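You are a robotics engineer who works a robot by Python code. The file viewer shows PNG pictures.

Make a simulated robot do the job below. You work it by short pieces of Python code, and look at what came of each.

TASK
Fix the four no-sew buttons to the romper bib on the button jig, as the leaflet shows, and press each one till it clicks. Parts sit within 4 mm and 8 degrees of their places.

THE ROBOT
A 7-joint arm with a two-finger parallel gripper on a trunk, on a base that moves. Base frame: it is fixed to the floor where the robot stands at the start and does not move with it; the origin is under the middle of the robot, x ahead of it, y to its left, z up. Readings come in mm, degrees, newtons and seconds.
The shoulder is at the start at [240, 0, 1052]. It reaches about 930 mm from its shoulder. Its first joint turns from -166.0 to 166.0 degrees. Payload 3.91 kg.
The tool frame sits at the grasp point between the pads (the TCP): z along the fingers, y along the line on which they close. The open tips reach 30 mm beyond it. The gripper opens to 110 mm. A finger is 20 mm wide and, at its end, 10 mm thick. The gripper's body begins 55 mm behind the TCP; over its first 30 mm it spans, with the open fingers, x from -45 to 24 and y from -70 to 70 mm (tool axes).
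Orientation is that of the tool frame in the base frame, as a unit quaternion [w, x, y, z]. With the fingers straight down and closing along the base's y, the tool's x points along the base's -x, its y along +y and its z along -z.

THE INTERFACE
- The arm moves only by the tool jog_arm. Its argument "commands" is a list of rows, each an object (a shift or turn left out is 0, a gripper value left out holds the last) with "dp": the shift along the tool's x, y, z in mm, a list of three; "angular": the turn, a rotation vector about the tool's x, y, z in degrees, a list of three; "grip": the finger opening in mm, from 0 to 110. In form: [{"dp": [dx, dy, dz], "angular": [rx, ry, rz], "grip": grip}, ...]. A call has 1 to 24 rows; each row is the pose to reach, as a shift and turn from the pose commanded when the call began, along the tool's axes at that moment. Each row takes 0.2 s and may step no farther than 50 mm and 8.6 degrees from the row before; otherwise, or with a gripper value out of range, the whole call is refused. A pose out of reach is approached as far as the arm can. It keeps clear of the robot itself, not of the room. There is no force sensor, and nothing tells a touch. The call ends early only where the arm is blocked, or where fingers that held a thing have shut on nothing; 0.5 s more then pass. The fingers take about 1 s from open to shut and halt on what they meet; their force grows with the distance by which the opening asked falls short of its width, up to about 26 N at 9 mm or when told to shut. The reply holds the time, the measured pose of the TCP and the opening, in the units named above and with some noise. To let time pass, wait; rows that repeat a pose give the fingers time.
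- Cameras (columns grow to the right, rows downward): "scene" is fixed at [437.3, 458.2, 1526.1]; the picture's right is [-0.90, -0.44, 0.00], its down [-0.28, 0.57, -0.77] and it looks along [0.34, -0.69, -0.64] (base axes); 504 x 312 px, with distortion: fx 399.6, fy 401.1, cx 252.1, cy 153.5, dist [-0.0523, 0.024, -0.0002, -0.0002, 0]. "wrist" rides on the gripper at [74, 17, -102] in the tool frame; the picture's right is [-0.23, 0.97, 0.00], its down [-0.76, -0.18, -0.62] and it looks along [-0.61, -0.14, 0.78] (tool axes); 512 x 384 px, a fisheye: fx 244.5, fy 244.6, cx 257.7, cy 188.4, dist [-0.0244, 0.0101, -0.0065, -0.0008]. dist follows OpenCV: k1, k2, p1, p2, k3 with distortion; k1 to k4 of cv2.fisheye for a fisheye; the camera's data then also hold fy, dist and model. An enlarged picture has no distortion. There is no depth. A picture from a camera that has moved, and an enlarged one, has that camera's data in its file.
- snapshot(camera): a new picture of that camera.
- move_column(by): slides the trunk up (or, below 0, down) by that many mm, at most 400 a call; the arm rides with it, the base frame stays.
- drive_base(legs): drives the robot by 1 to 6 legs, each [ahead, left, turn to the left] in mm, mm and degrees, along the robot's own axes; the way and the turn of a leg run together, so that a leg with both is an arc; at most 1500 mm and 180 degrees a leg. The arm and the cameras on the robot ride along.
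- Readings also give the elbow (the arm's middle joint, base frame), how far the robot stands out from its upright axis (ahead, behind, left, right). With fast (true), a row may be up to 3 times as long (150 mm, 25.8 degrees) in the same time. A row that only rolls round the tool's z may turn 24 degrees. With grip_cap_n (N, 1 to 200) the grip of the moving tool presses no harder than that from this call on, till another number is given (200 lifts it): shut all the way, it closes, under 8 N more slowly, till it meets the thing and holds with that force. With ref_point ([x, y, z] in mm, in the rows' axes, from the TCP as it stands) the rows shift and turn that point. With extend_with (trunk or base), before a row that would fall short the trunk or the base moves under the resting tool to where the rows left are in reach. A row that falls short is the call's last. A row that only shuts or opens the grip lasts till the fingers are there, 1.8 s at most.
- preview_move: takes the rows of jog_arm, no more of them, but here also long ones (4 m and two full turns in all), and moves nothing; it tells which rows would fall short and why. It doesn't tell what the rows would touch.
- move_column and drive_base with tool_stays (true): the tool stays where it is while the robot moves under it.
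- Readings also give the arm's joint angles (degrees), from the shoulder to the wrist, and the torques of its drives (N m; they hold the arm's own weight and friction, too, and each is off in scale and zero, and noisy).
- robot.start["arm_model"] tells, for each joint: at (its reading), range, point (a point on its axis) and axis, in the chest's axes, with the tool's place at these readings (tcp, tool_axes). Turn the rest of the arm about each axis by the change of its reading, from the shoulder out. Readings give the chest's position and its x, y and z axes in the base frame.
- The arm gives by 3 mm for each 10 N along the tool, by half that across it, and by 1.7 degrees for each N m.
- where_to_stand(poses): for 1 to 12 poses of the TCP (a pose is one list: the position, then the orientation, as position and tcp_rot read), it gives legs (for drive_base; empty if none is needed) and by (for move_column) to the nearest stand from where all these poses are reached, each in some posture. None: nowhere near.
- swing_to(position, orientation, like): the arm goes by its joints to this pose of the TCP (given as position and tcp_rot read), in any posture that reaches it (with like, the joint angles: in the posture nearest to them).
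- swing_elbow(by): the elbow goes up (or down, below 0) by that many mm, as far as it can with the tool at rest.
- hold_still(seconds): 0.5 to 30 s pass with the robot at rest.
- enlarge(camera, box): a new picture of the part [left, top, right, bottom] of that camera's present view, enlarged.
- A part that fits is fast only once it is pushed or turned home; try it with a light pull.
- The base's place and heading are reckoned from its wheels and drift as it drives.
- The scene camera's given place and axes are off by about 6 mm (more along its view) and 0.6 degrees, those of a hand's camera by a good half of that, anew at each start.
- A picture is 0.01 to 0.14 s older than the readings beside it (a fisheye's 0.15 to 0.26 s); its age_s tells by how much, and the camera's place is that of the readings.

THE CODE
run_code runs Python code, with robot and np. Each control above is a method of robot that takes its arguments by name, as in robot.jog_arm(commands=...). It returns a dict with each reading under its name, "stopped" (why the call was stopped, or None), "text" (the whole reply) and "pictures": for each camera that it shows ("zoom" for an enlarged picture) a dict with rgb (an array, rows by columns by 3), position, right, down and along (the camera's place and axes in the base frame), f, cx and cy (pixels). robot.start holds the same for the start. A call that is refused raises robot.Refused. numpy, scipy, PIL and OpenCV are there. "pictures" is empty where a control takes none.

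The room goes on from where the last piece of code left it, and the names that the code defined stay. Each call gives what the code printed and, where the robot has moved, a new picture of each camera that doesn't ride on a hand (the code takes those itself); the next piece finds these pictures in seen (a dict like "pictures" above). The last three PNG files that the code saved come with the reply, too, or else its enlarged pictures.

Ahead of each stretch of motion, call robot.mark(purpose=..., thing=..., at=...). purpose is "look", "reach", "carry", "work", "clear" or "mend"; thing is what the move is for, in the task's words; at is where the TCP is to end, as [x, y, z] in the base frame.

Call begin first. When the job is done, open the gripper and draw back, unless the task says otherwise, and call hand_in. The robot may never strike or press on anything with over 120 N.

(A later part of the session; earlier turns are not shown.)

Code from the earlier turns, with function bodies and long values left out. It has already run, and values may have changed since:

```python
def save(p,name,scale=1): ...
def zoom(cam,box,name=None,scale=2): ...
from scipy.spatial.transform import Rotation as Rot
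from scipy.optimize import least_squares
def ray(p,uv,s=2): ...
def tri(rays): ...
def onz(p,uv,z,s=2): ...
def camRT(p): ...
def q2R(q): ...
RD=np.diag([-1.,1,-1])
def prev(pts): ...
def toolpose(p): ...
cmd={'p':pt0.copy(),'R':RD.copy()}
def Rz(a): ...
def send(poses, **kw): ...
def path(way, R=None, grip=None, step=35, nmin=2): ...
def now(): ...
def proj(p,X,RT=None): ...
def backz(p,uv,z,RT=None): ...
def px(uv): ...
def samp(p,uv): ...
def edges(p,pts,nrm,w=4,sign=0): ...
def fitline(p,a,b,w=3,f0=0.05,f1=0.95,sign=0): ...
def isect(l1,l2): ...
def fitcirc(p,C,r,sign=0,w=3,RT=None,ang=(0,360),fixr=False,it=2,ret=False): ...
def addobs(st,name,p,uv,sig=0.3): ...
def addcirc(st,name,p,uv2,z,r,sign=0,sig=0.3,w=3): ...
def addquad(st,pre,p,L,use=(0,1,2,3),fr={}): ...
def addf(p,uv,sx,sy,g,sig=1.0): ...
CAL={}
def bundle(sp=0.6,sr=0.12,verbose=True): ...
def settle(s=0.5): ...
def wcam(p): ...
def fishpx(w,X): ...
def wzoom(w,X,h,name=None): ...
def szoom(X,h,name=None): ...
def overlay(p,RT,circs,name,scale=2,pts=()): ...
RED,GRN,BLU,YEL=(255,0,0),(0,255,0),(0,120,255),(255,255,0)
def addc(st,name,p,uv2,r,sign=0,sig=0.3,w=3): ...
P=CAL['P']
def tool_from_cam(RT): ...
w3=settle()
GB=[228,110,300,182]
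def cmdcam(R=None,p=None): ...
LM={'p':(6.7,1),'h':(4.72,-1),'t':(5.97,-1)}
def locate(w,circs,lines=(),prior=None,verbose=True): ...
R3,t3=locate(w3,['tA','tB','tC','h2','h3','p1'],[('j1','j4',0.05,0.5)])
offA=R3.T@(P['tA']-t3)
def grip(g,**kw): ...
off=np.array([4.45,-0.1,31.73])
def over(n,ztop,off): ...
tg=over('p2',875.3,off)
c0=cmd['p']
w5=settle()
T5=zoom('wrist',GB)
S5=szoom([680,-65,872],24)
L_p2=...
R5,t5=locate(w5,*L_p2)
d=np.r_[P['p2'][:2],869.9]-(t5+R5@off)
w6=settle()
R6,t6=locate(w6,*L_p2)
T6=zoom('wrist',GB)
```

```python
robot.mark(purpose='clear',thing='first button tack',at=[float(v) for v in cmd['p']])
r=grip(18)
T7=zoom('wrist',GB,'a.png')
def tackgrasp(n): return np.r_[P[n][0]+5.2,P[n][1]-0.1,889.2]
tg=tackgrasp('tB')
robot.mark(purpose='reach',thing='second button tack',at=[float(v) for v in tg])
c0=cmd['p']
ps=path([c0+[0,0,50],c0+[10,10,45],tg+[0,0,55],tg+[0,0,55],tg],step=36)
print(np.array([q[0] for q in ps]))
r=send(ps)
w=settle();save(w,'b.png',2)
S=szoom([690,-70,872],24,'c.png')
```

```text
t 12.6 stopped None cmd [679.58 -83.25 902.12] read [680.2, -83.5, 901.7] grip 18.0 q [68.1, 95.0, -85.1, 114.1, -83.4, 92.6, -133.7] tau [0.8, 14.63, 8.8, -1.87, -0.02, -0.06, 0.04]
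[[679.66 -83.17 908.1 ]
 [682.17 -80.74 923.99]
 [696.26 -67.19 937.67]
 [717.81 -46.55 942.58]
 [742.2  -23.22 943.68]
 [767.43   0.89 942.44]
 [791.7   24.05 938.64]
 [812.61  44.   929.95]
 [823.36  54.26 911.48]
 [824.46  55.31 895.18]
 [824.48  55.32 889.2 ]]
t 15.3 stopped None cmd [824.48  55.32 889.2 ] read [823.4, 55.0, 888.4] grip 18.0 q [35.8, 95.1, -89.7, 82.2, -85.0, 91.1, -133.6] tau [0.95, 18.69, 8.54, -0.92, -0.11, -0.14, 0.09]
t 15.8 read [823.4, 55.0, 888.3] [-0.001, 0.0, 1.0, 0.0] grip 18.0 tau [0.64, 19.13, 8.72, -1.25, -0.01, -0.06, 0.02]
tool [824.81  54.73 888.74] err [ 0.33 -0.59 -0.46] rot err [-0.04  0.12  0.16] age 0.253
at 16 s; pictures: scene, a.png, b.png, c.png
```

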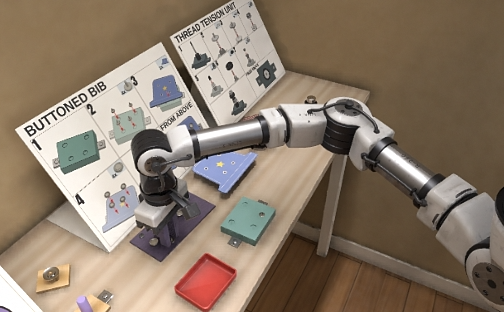

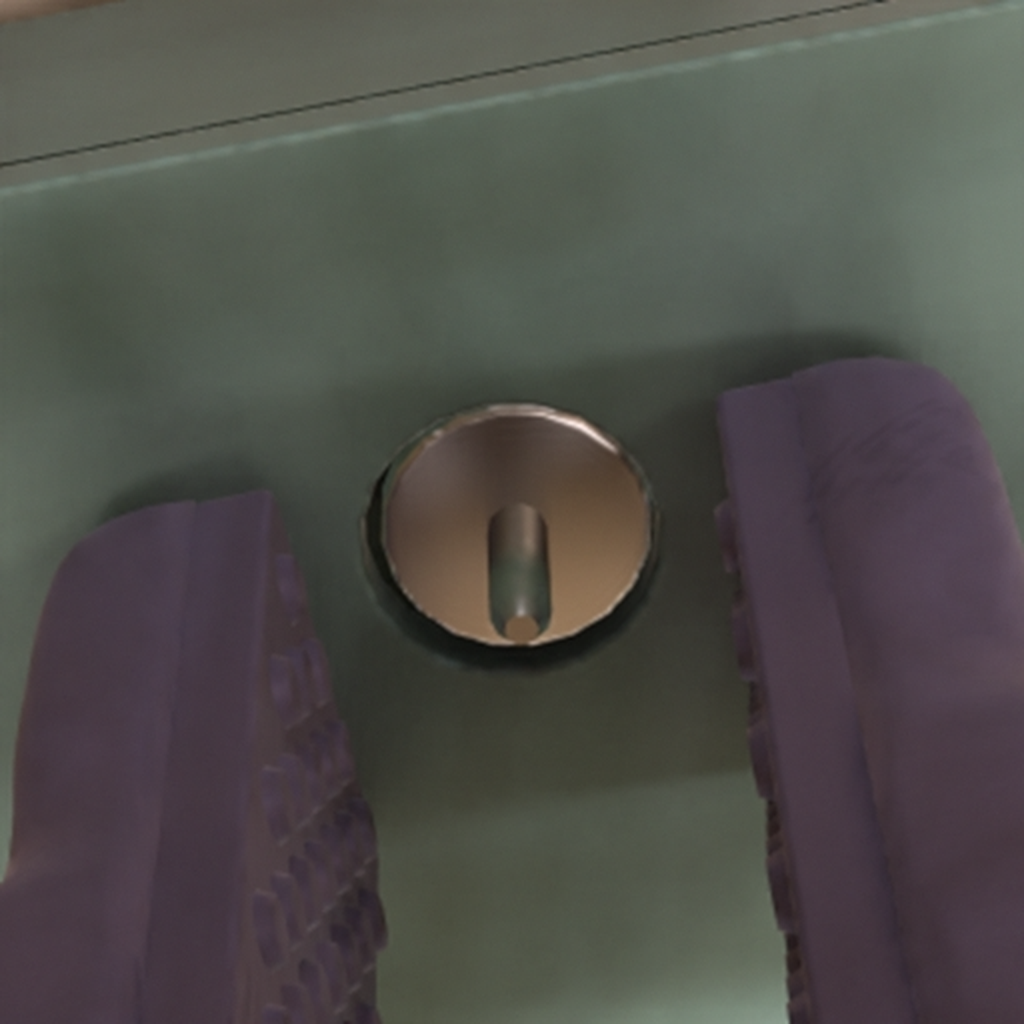

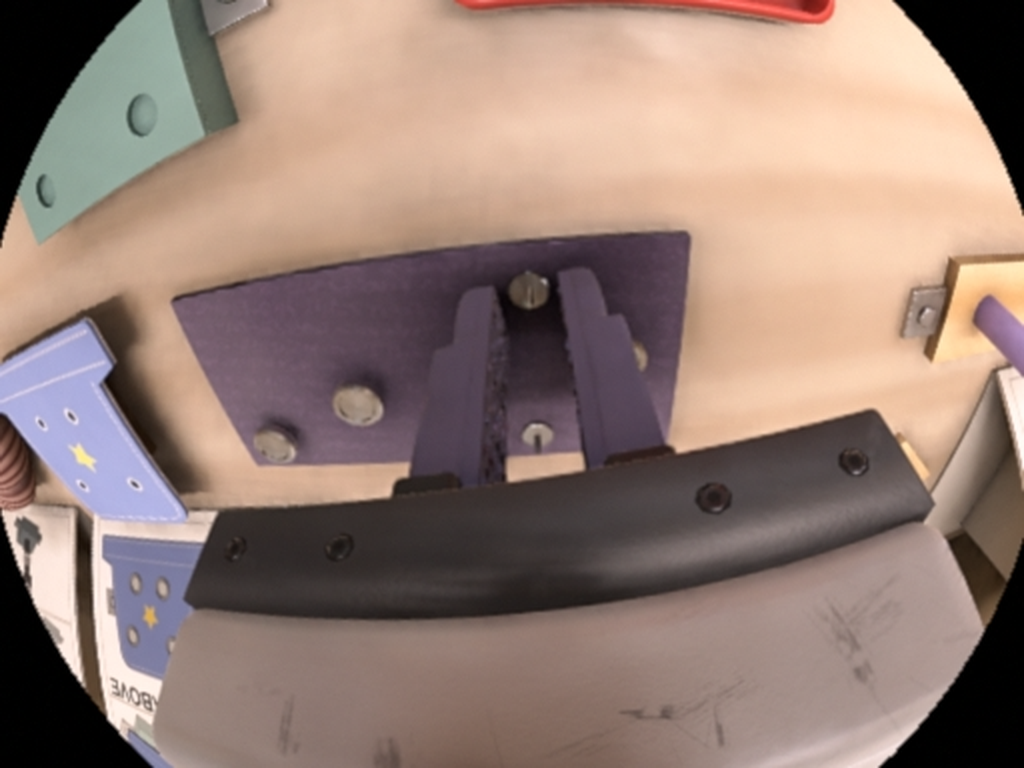

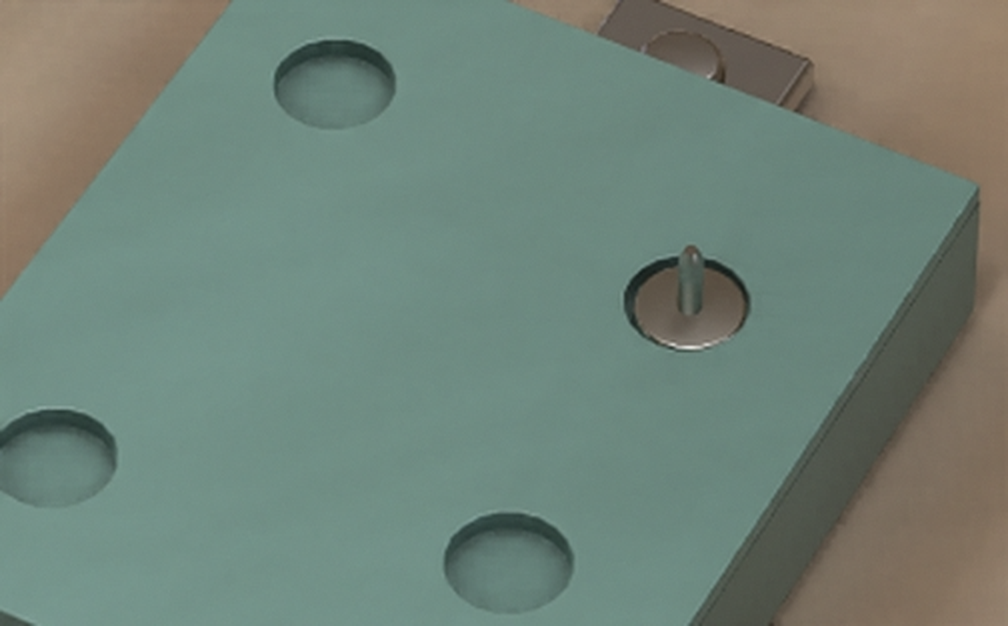

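```python
def grab_tack(w,n,circs):
    R,t=locate(w,circs)
    o=R.T@(P[n]-t);print('tack in tool',o)
    assert 30.5<o[2]<33.2 and abs(o[1])<1.5 and 3<o[0]<7
    r=grip(0,grip_cap_n=12)
    assert 0.8<r['grip_width']<3.5
    return np.array([o[0]+0.05,-0.05,o[2]])
def carry_tack(n,off,L,thing,zc=45):
    tg=over(n,875.3,off)
    robot.mark(purpose='carry',thing=thing,at=[float(v) for v in over(n,869.8,off)])
    c0=cmd['p']
    r=send(path([c0+[0,0,55],c0+[-10,-5,55],tg+[0,0,zc],tg],step=40))
    w=settle();save(w,'a.png',2)
    R,t=locate(w,*L)
    T=zoom('wrist',GB)
    print('tack at',t+R@off,'pocket',P[n])
    overlay(T,cmdcam(R,t),[(t+R@off,6,RED),(P[n],6.7,GRN)],'b.png',pts=[(t+R@(off-[0,0,9.2]),YEL)])
    return R,t
off=grab_tack(w,'tB',['tB','tC','p4','h3','h4'])
L_p3=(['p2','p1'],[('j2','j3',0.05,0.45),('j2','j3',0.55,0.95),('j2','j1',0.05,0.5),('j2','j1',0.5,0.95),('j3','j4',0.05,0.5),('j1','j4',0.05,0.35)])
R,t=carry_tack('p3',off,L_p3,'second button tack',35)
```

```text
res mm [('tB', [0.1, -0.02], 5.95), ('tC', [-0.04, -0.01], 5.85), ('p4', [-0.02, 0.03], 6.62), ('h3', [0.07, -0.01], 4.75), ('h4', [-0.09, 0.01], 4.72)]
located [824.28  55.33 888.56] minus cmd [-0.2   0.01 -0.64] rot [0.02 0.1  0.09]
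tack in tool [ 4.95  0.09 31.04]
t 17.2 stopped None cmd [824.48  55.32 889.2 ] read [823.4, 55.0, 888.3] grip 1.7 q [35.8, 95.1, -89.7, 82.2, -85.0, 91.0, -133.6] tau [0.92, 18.8, 8.63, -1.4, -0.03, -0.07, 0.09]
t 19.4 stopped None cmd [682.01 -43.48 906.34] read [680.2, -43.2, 907.0] grip 1.6 q [63.4, 96.3, -85.0, 114.7, -82.1, 91.9, -128.4] tau [1.06, 14.61, 8.7, -1.58, -0.09, -0.03, 0.03]
t 19.9 read [680.2, -43.2, 907.1] [-0.001, 0.0, 1.0, 0.0] grip 1.6 tau [0.62, 15.05, 8.92, -1.74, -0.03, -0.08, 0.08]
tool [681.16 -43.3  908.03] err [-0.85  0.17  1.69] rot err [-0.03  0.13  0.05] age 0.23
res mm [('p2', [0.0, -0.05], 6.65), ('p1', [-0.05, -0.0], 6.64), ('j2j3', [-0.01, 0.01]), ('j2j3', [0.04, 0.01]), ('j2j1', [0.02, -0.01]), ('j2j1', [-0.07, -0.06]), ('j3j4', [0.04, -0.04]), ('j1j4', [0.07, 0.07])]
located [681.4  -43.35 906.88] minus cmd [-0.62  0.13  0.55] rot [-0.02  0.09  0.04]
tack at [676.35 -43.41 875.86] pocket [677.01 -43.53 869.78]
at 20 s; pictures: scene, a.png, b.png
```

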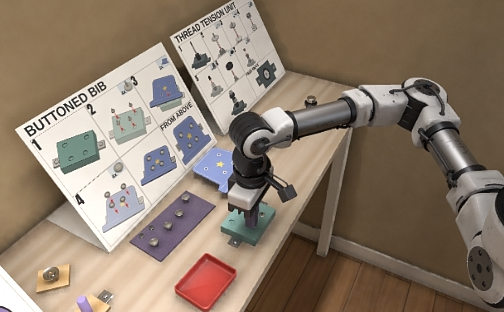

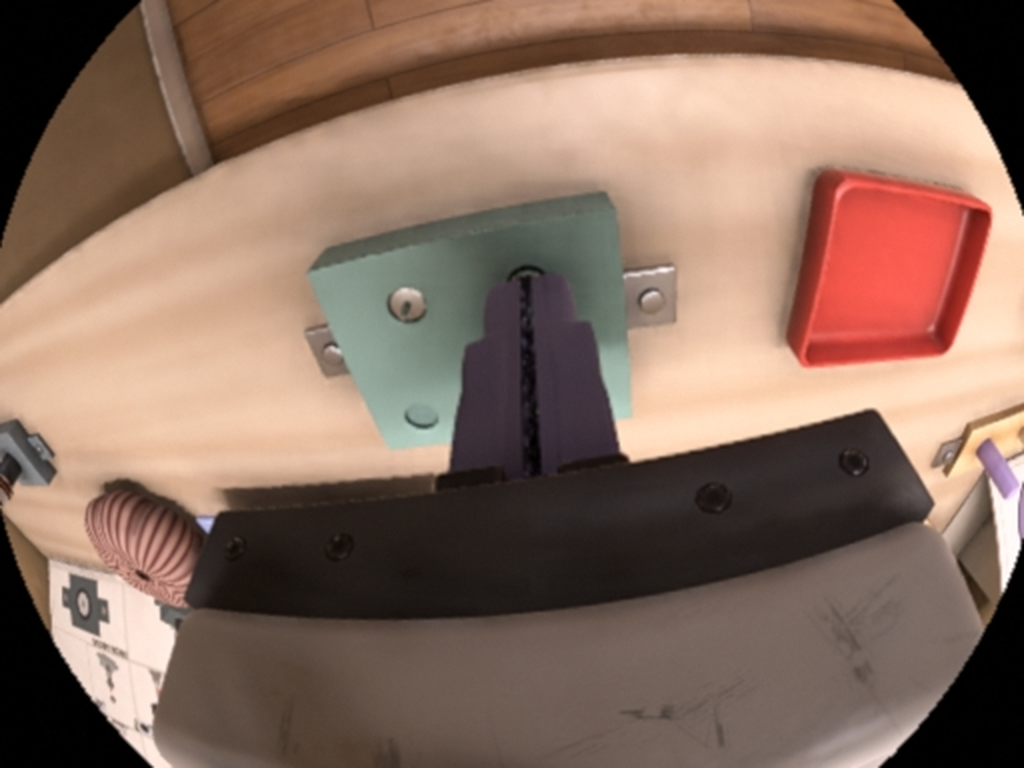

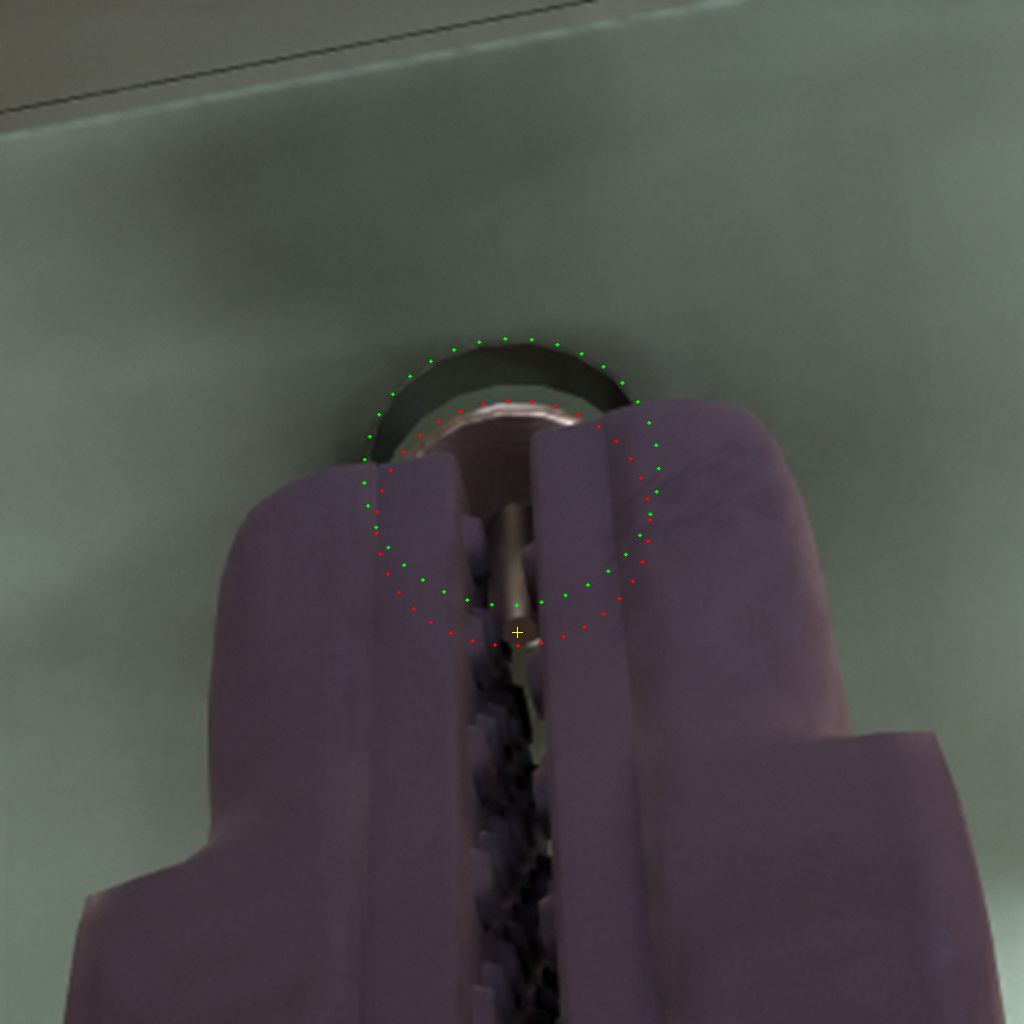

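```python
def lower_tack(n,R,t,off,L,k=0.85):
    d=np.r_[P[n][:2],870.1]-(t+R@off);d[:2]*=k;print('move',d)
    r=send(path([cmd['p']+[d[0],d[1],d[2]*0.3],cmd['p']+d],step=3.5))
    w=settle()
    R,t=locate(w,*L);print('tack at',t+R@off,'pocket',P[n],'diff',t+R@off-P[n])
    T=zoom('wrist',GB)
    overlay(T,cmdcam(R,t),[(t+R@off,6,RED),(P[n],6.7,GRN)],'b.png',pts=[(t+R@(off-[0,0,9.2]),YEL)])
    return t+R@off-P[n]
e=lower_tack('p3',R,t,off,L_p3)
```

```text
move [ 0.56 -0.1  -5.76]
t 20.7 stopped None cmd [682.57 -43.57 900.58] read [682.9, -43.1, 900.5] grip 1.6 q [63.3, 96.0, -85.7, 114.7, -82.8, 91.4, -128.3] tau [1.71, 14.17, 7.88, -1.05, -0.06, -0.07, 0.02]
t 21.2 read [682.7, -43.2, 900.5] [-0.001, 0.0, 1.0, 0.0] grip 1.6 tau [0.75, 14.11, 8.3, -1.72, 0.04, 0.0, 0.02]
tool [683.69 -42.72 901.14] err [1.11 0.85 0.56] rot err [0.05 0.02 0.15] age 0.25
res mm [('p2', [0.02, -0.03], 6.64), ('p1', [-0.06, 0.0], 6.64), ('j2j3', [-0.02, -0.01]), ('j2j3', [0.05, 0.03]), ('j2j1', [0.01, -0.01]), ('j2j1', [-0.03, -0.03]), ('j3j4', [0.01, -0.04]), ('j1j4', [0.04, 0.01])]
located [682.22 -43.31 900.83] minus cmd [-0.36  0.26  0.25] rot [ 0.07 -0.    0.06]
tack at [677.22 -43.33 869.8 ] pocket [677.01 -43.53 869.78] diff [0.21 0.19 0.02]
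at 21 s; pictures: scene, b.png
```

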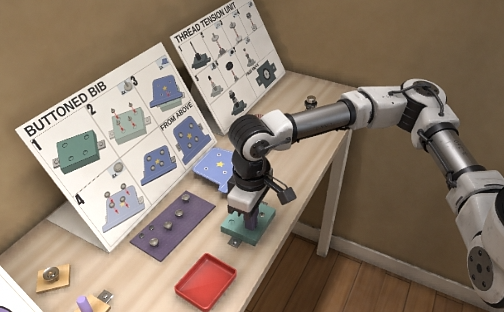

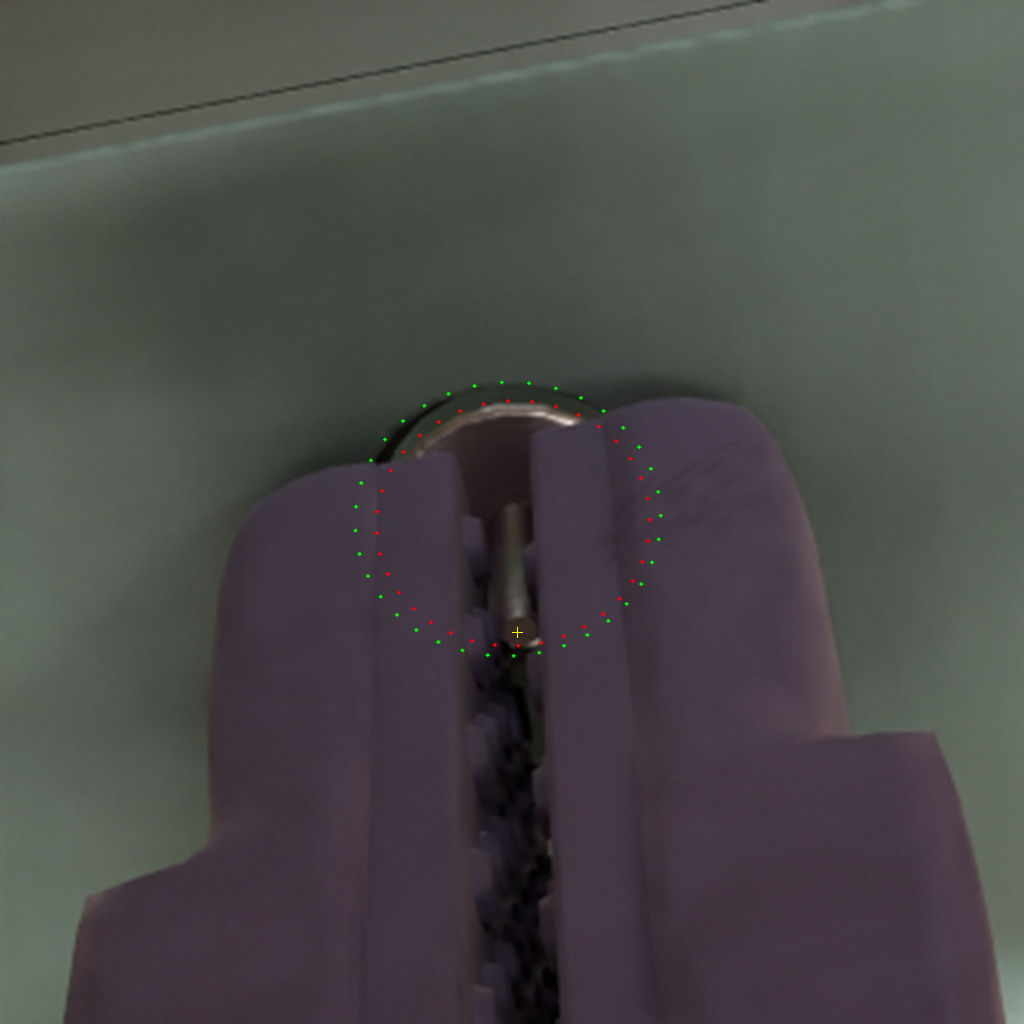

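```python
robot.mark(purpose='clear',thing='second button tack',at=[float(v) for v in cmd['p']])
r=grip(18)
T7=zoom('wrist',GB,'a.png')
tg=tackgrasp('tC')+[0,0,0.2]
robot.mark(purpose='reach',thing='third button tack',at=[float(v) for v in tg])
c0=cmd['p']
r=send(path([c0+[0,0,50],c0+[10,5,45],tg+[0,0,55],tg+[0,0,55],tg],step=36))
w=settle();save(w,'b.png',2)
T=zoom('wrist',GB,'c.png')
```

```text
t 22.4 stopped None cmd [682.57 -43.57 900.58] read [682.6, -43.2, 900.5] grip 17.8 q [63.3, 96.0, -85.7, 114.7, -82.8, 91.4, -128.4] tau [0.58, 14.24, 8.65, -1.66, -0.04, -0.01, 0.1]
t 25.2 stopped None cmd [884.99  45.61 889.4 ] read [885.2, 47.1, 888.0] grip 17.8 q [27.9, 94.7, -90.8, 63.9, -85.3, 91.4, -144.0] tau [0.89, 20.49, 7.83, -1.53, -0.05, -0.1, 0.04]
t 25.7 read [885.2, 47.0, 888.3] [-0.001, 0.0, 1.0, 0.0] grip 17.8 tau [0.6, 21.48, 7.59, -1.16, -0.03, -0.04, 0.03]
tool [885.23  46.47 888.74] err [ 0.24  0.86 -0.66] rot err [-0.02  0.04  0.09] age 0.228
at 26 s; pictures: scene, a.png, b.png, c.png
```

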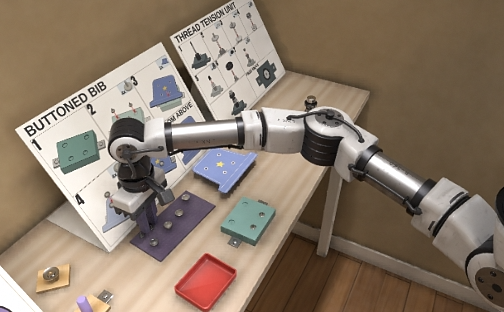

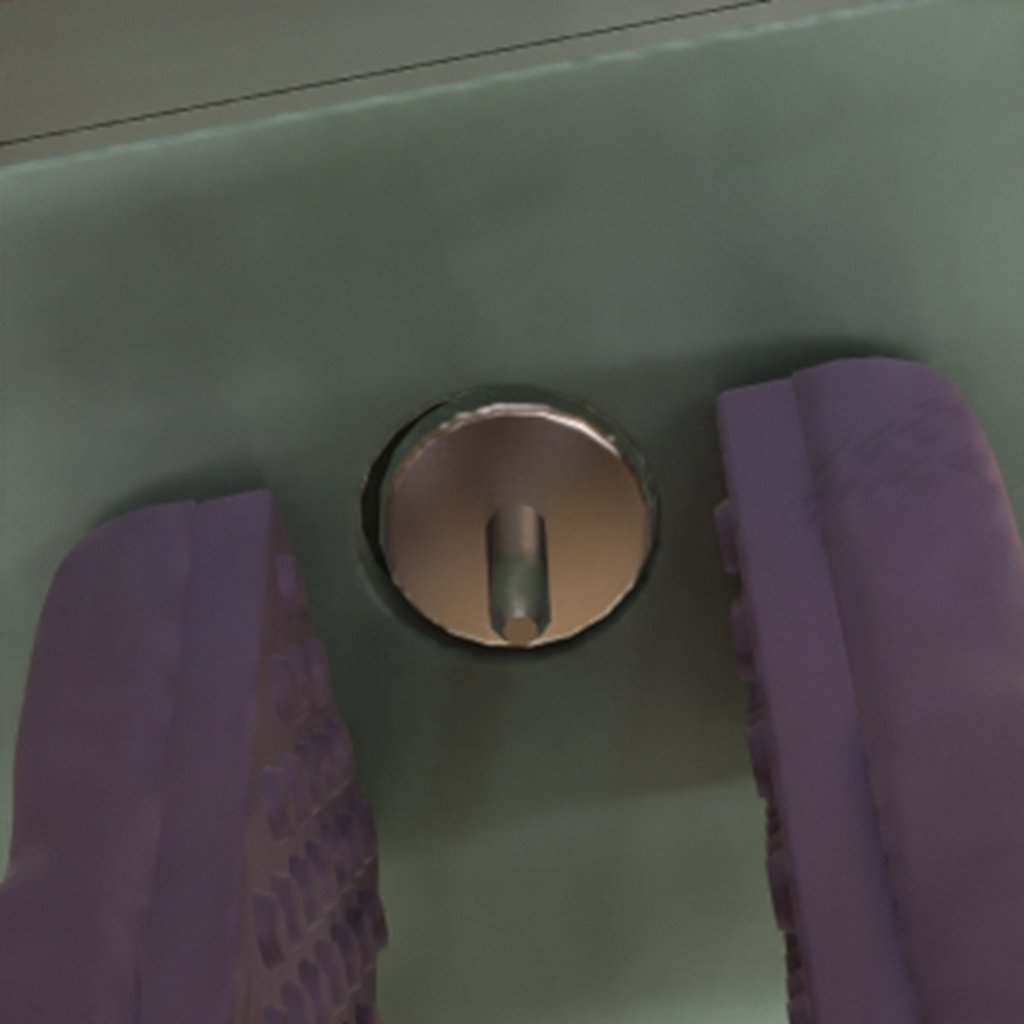

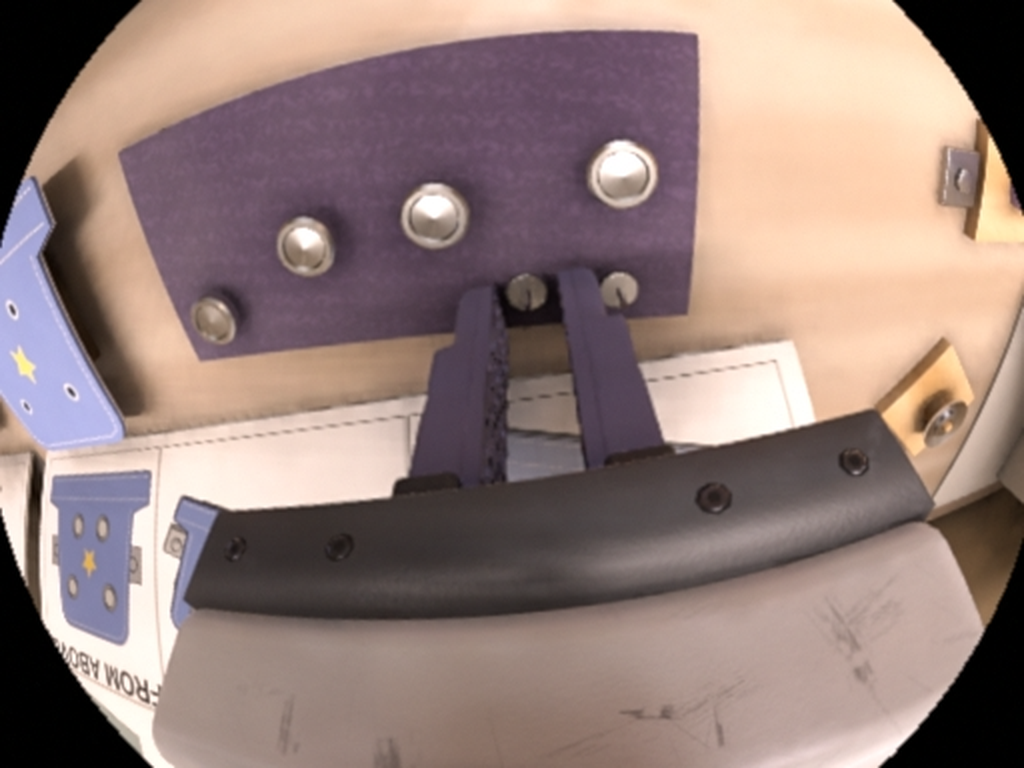

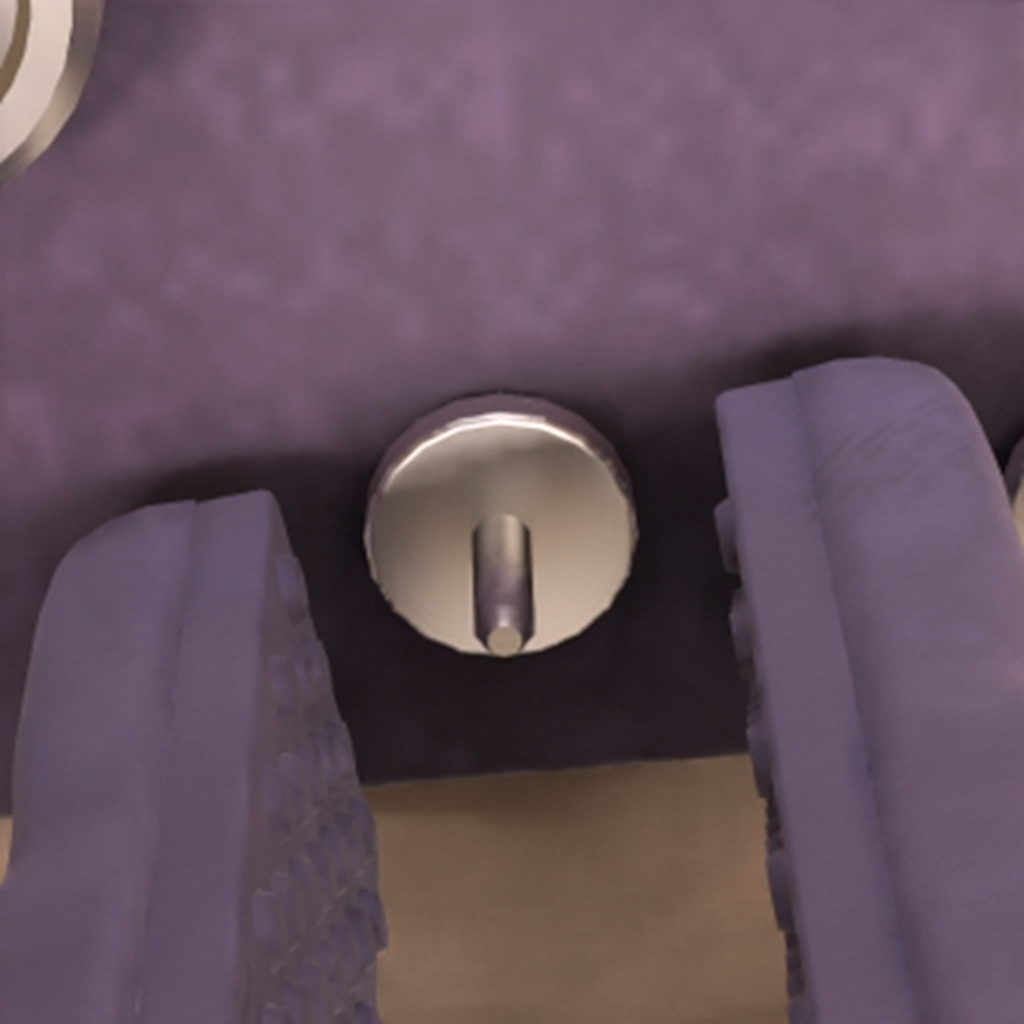

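```python
RC,tC_=locate(w,['tC','tD','h4'],[('m2','m3',0.1,0.9),('m3','m4',0.1,0.9),('m2','m1',0.1,0.9)])
capC={n:wzoom(w,P[n],32) for n in ('c1','c2','c3','c4')}; camC=cmdcam(RC,tC_)
zoom('wrist',[0,70,110,230],'c.png')
off=grab_tack(w,'tC',['tC','tD','h4'])
L_p1=(['p2','p3','p4'],[('j2','j3',0.05,0.45),('j2','j3',0.55,0.95),('j2','j1',0.05,0.5),('j3','j4',0.05,0.3),('j1','j4',0.55,0.95)])
R,t=carry_tack('p1',off,L_p1,'third button tack',35)
```

```text
res mm [('tC', [-0.06, -0.14], 5.87), ('tD', [0.02, -0.02], 5.79), ('h4', [-0.0, -0.04], 4.73), ('m2m3', [0.23, 0.21]), ('m3m4', [-0.05, -0.25]), ('m2m1', [0.12, 0.04])]
located [884.74  46.43 888.12] minus cmd [-0.25  0.82 -1.28] rot [-0.03  0.09  0.09]
res mm [('tC', [-0.03, -0.08], 5.85), ('tD', [0.03, 0.06], 5.8), ('h4', [0.01, 0.01], 4.74)]
located [884.54  46.4  888.27] minus cmd [-0.45  0.79 -1.13] rot [0.02 0.04 0.14]
tack in tool [ 4.73 -0.69 30.73]
t 26.9 stopped None cmd [884.99  45.61 889.4 ] read [885.2, 47.0, 888.4] grip 1.8 q [28.0, 94.8, -90.8, 64.0, -85.3, 91.4, -144.0] tau [0.63, 20.94, 7.84, -1.26, -0.02, -0.1, 0.03]
t 29.3 stopped None cmd [727.75 -95.4  906.03] read [727.0, -94.3, 906.8] grip 2.1 q [63.2, 95.8, -85.8, 103.6, -83.4, 92.7, -139.2] tau [0.64, 15.88, 8.86, -1.78, -0.11, -0.06, 0.08]
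t 29.8 read [727.3, -94.2, 907.0] [-0.001, 0.0, 1.0, 0.0] grip 2.1 tau [0.75, 16.07, 9.21, -1.64, 0.0, -0.05, 0.04]
tool [728.2  -94.49 906.49] err [0.45 0.91 0.46] rot err [0.05 0.06 0.1 ] age 0.238
res mm [('p2', [-0.08, -0.12], 6.71), ('p3', [0.03, -0.16], 6.68), ('p4', [0.02, 0.01], 6.67), ('j2j3', [0.15, 0.19]), ('j2j3', [0.19, 0.17]), ('j2j1', [0.18, -0.03]), ('j3j4', [-0.03, -0.05]), ('j1j4', [-0.03, -0.04])]
located [727.77 -94.69 906.12] minus cmd [0.02 0.71 0.09] rot [0.06 0.08 0.17]
tack at [722.95 -94.72 875.4 ] pocket [722.97 -95.45 869.79]
at 30 s; pictures: scene, c.png, a.png, b.png
```

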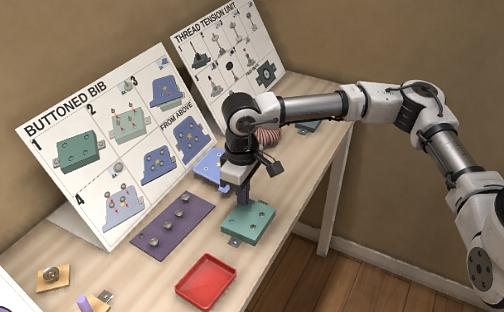

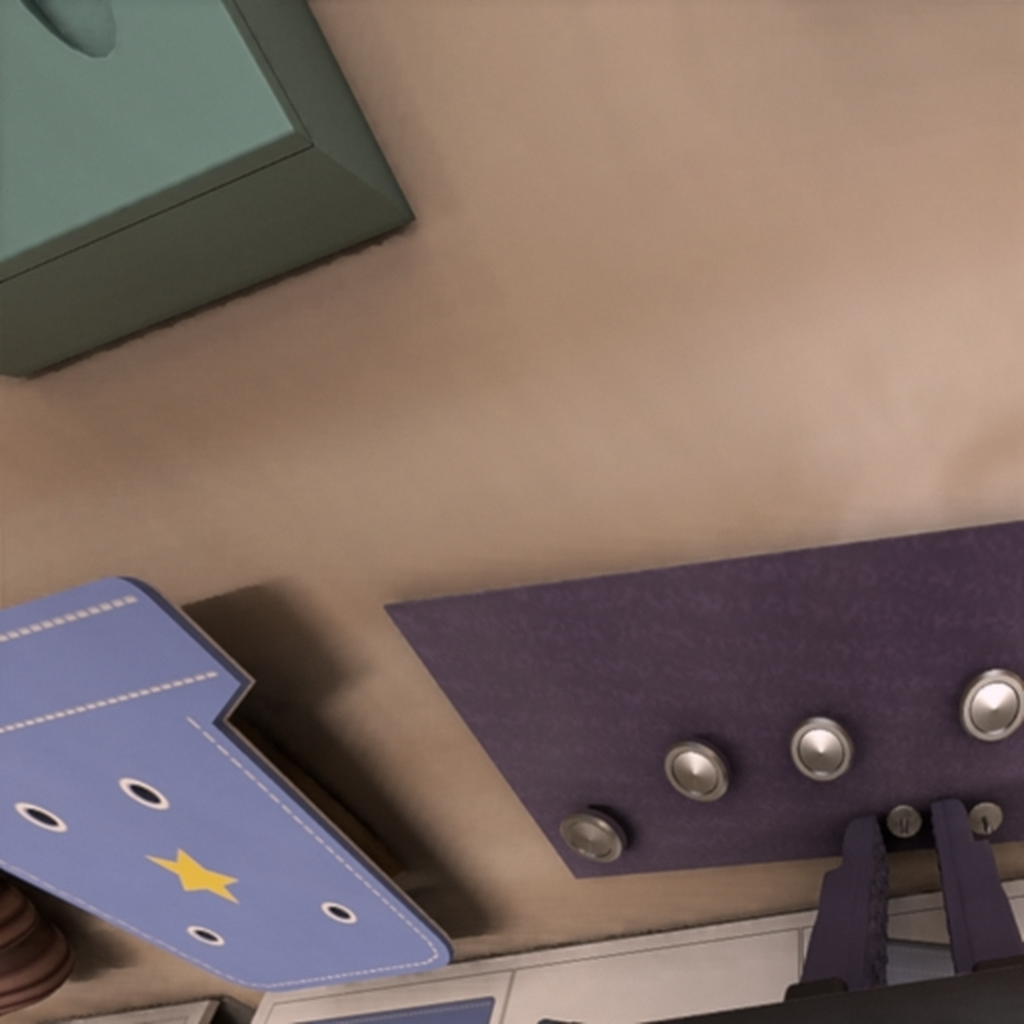

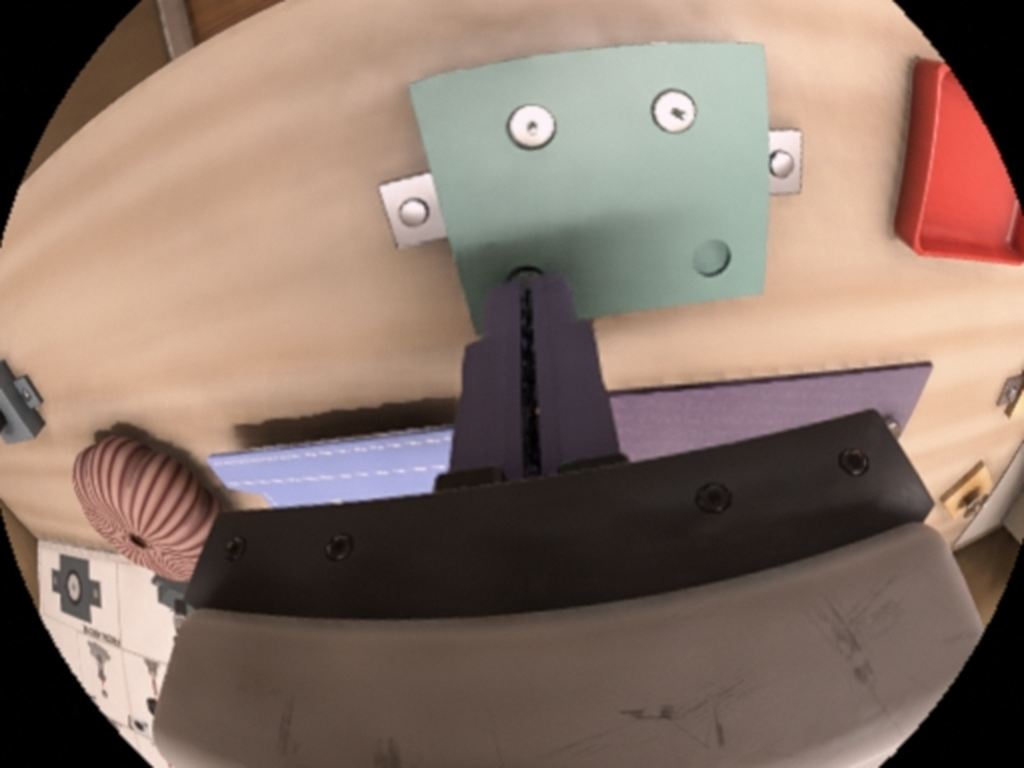

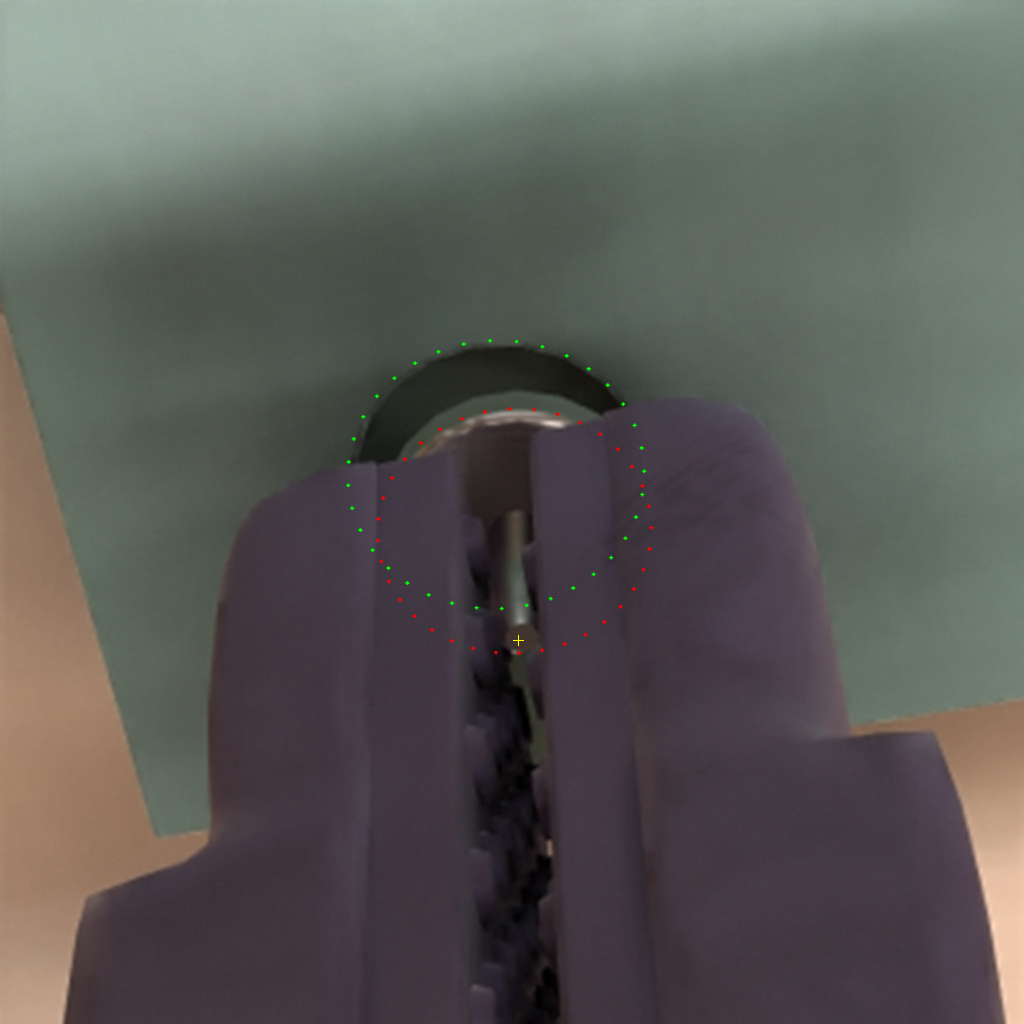

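```python
L_p1=(['p4'],[('j2','j3',0.05,0.45),('j2','j3',0.55,0.95),('j2','j1',0.05,0.5),('j2','j1',0.5,0.95),('j3','j4',0.05,0.3),('j3','j4',0.65,0.95),('j1','j4',0.45,0.95)])
w=now();R,t=locate(w,*L_p1)
T=zoom('wrist',GB)
print('arc',fitcirc(T,P['p1'],6.63,1,8,cmdcam(R,t),ang=(115,240),fixr=True,it=3),P['p1'])
e=lower_tack('p1',R,t,off,L_p1,0.8)
```

```text
tool [728.2  -94.49 906.49] err [0.45 0.91 0.46] rot err [0.05 0.06 0.1 ] age 0.238
res mm [('p4', [0.01, -0.1], 6.67), ('j2j3', [-0.0, 0.07]), ('j2j3', [0.07, 0.13]), ('j2j1', [0.18, -0.04]), ('j2j1', [0.02, 0.13]), ('j3j4', [-0.01, -0.04]), ('j3j4', [-0.05, -0.06]), ('j1j4', [-0.07, -0.06])]
located [727.91 -94.66 906.16] minus cmd [0.16 0.74 0.12] rot [0.03 0.11 0.18]
arc (array([723.38, -95.31, 869.79]), 6.63, np.float64(0.028977389396141362)) [722.97 -95.45 869.79]
move [-0.08 -0.59 -5.33]
t 30.7 stopped None cmd [727.67 -96.   900.7 ] read [727.7, -95.8, 900.8] grip 2.1 q [63.2, 95.4, -86.3, 103.6, -83.9, 92.4, -139.4] tau [1.31, 15.88, 8.89, -1.31, 0.0, -0.02, 0.01]
t 31.2 read [727.8, -95.9, 900.8] [-0.001, 0.0, 1.0, 0.0] grip 2.1 tau [0.83, 16.12, 8.59, -1.3, -0.06, -0.02, 0.07]
tool [728.83 -96.44 902.71] err [ 1.16 -0.44  2.01] rot err [-0.06 -0.01  0.14] age 0.242
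res mm [('p4', [-0.01, -0.08], 6.66), ('j2j3', [-0.03, 0.04]), ('j2j3', [0.09, 0.11]), ('j2j1', [0.19, -0.05]), ('j2j1', [-0.02, 0.1]), ('j3j4', [-0.02, -0.06]), ('j3j4', [-0.04, -0.05]), ('j1j4', [-0.08, -0.02])]
located [728.42 -95.78 900.77] minus cmd [0.75 0.21 0.07] rot [-0.06  0.04  0.15]
tack at [723.61 -95.88 870.04] pocket [722.97 -95.45 869.79] diff [ 0.64 -0.43  0.26]
at 31 s; pictures: scene, b.png
```

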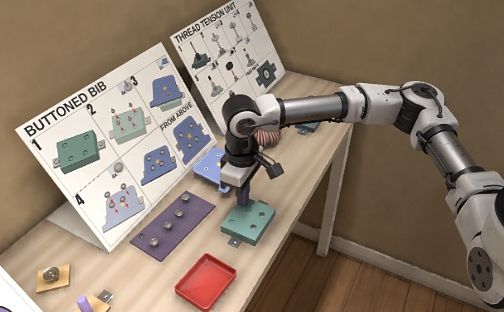

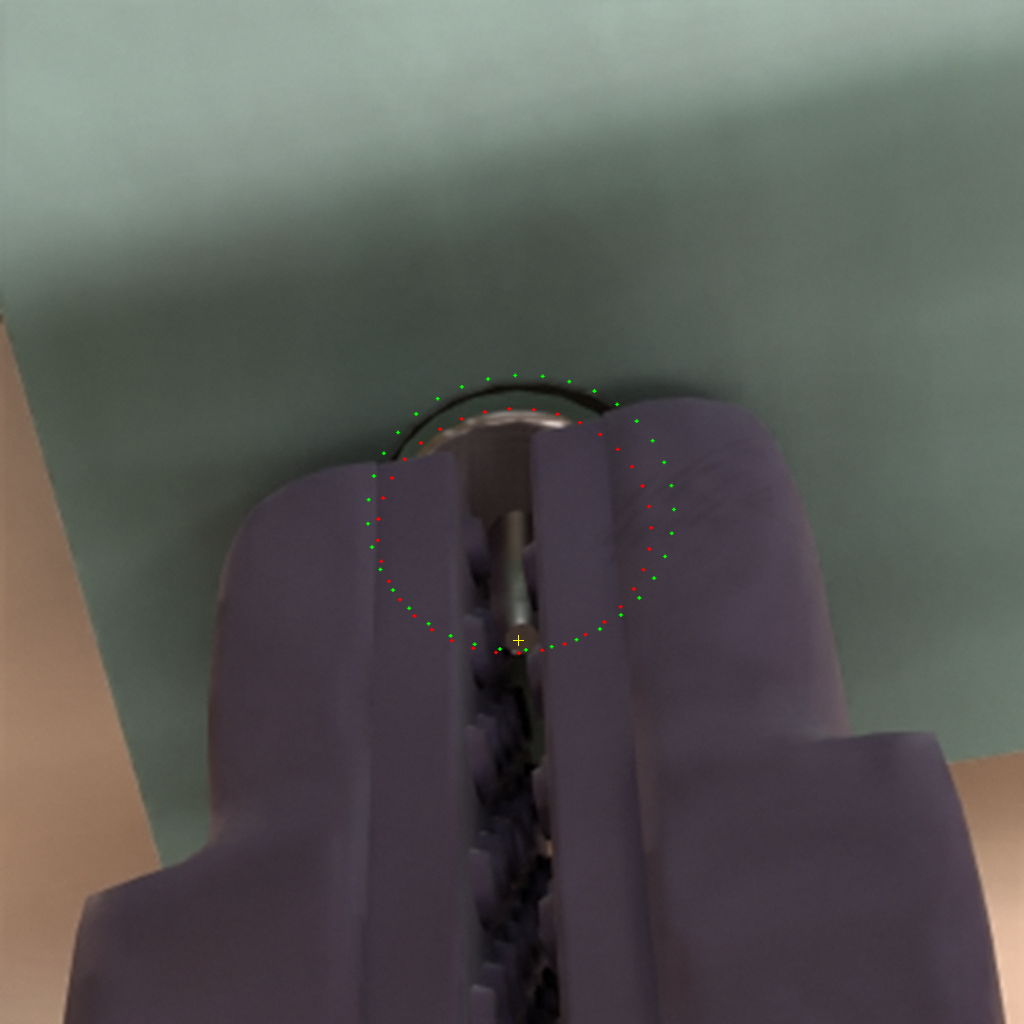

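```python
robot.mark(purpose='clear',thing='third button tack',at=[float(v) for v in cmd['p']])
r=grip(18)
wp1=now();Rp1,tp1=locate(wp1,*L_p1)
Zp1={n:wzoom(wp1,P[n],36) for n in ('p1','p2','p3','p4')}
Jp1=zoom('wrist',[195,10,395,175],'b.png')
T7=zoom('wrist',GB,'a.png')
```

```text
t 32.0 stopped None cmd [727.67 -96.   900.7 ] read [727.7, -95.9, 900.8] grip 17.9 q [63.2, 95.4, -86.3, 103.6, -83.9, 92.3, -139.4] tau [0.79, 16.13, 9.12, -1.2, 0.0, -0.07, 0.03]
tool [728.73 -96.45 902.71] err [ 1.06 -0.45  2.01] rot err [-0.07 -0.01  0.14] age 0.244
res mm [('p4', [-0.02, -0.07], 6.66), ('j2j3', [-0.03, 0.04]), ('j2j3', [0.09, 0.12]), ('j2j1', [0.2, -0.06]), ('j2j1', [-0.04, 0.12]), ('j3j4', [-0.02, -0.06]), ('j3j4', [-0.05, -0.06]), ('j1j4', [-0.07, -0.03])]
located [728.41 -95.78 900.76] minus cmd [0.74 0.22 0.07] rot [-0.07  0.04  0.15]
at 32 s; pictures: scene, b.png, a.png
```

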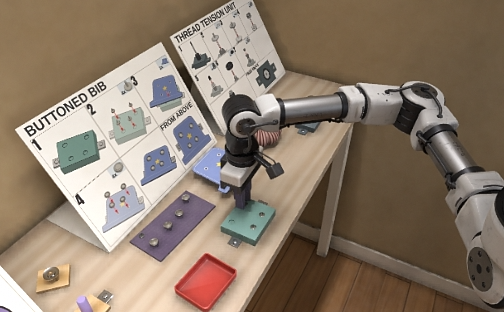

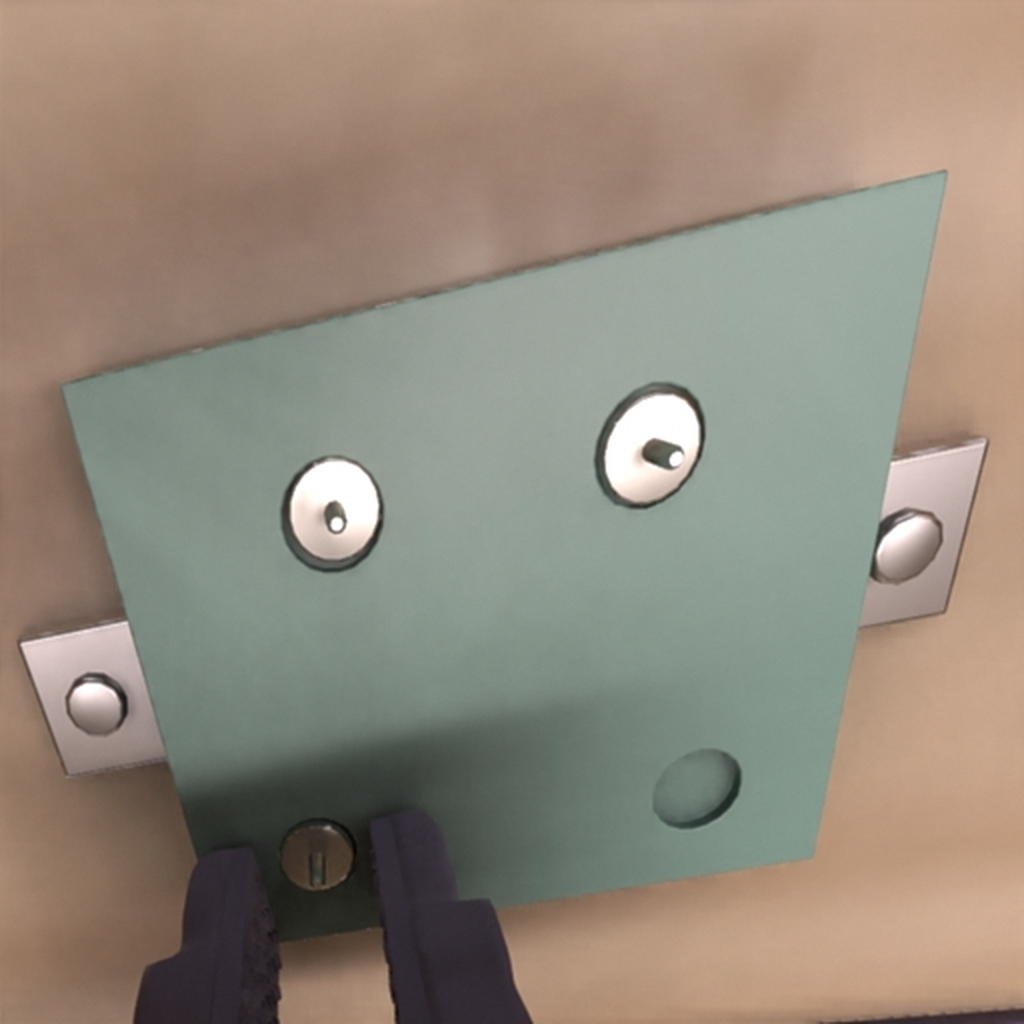

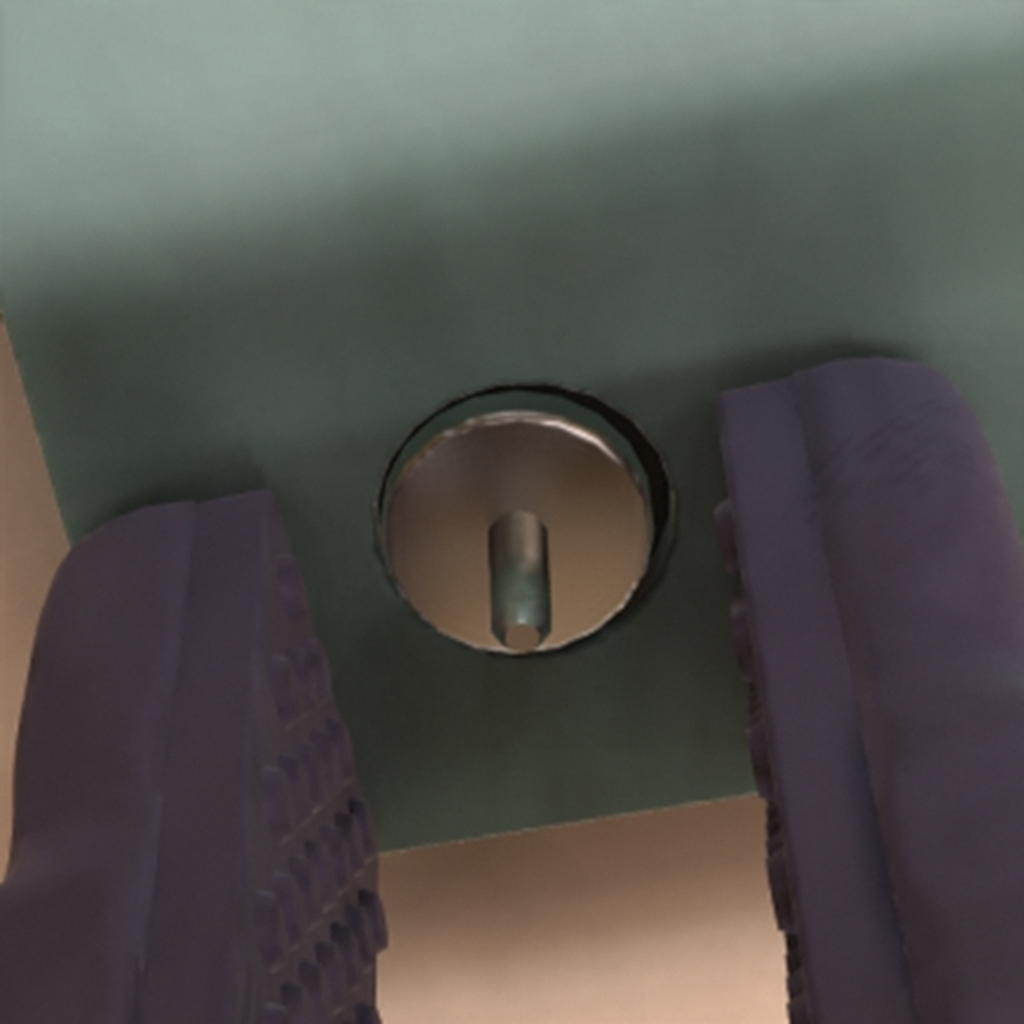

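```python
tg=tackgrasp('tD')+[0,0,0.5]
robot.mark(purpose='reach',thing='fourth button tack',at=[float(v) for v in tg])
c0=cmd['p']
r=send(path([c0+[0,0,50],c0+[8,8,45],tg+[0,0,55],tg+[0,0,55],tg],step=36))
w=settle();save(w,'b.png',2)
T=zoom('wrist',GB,'c.png')
```

```text
t 35.0 stopped None cmd [890.4   73.25 889.7 ] read [889.8, 74.2, 888.8] grip 17.9 q [24.0, 94.8, -90.8, 60.8, -85.4, 91.7, -143.2] tau [1.24, 21.83, 7.76, -0.97, -0.09, -0.07, 0.1]
t 35.5 read [891.9, 74.6, 889.6] [-0.001, 0.0, 1.0, 0.0] grip 17.9 tau [1.11, 21.55, 7.74, -1.26, -0.03, -0.02, 0.07]
tool [891.28  74.28 888.55] err [ 0.88  1.03 -1.15] rot err [-0.    0.02  0.15] age 0.236
at 35 s; pictures: scene, b.png, c.png
```

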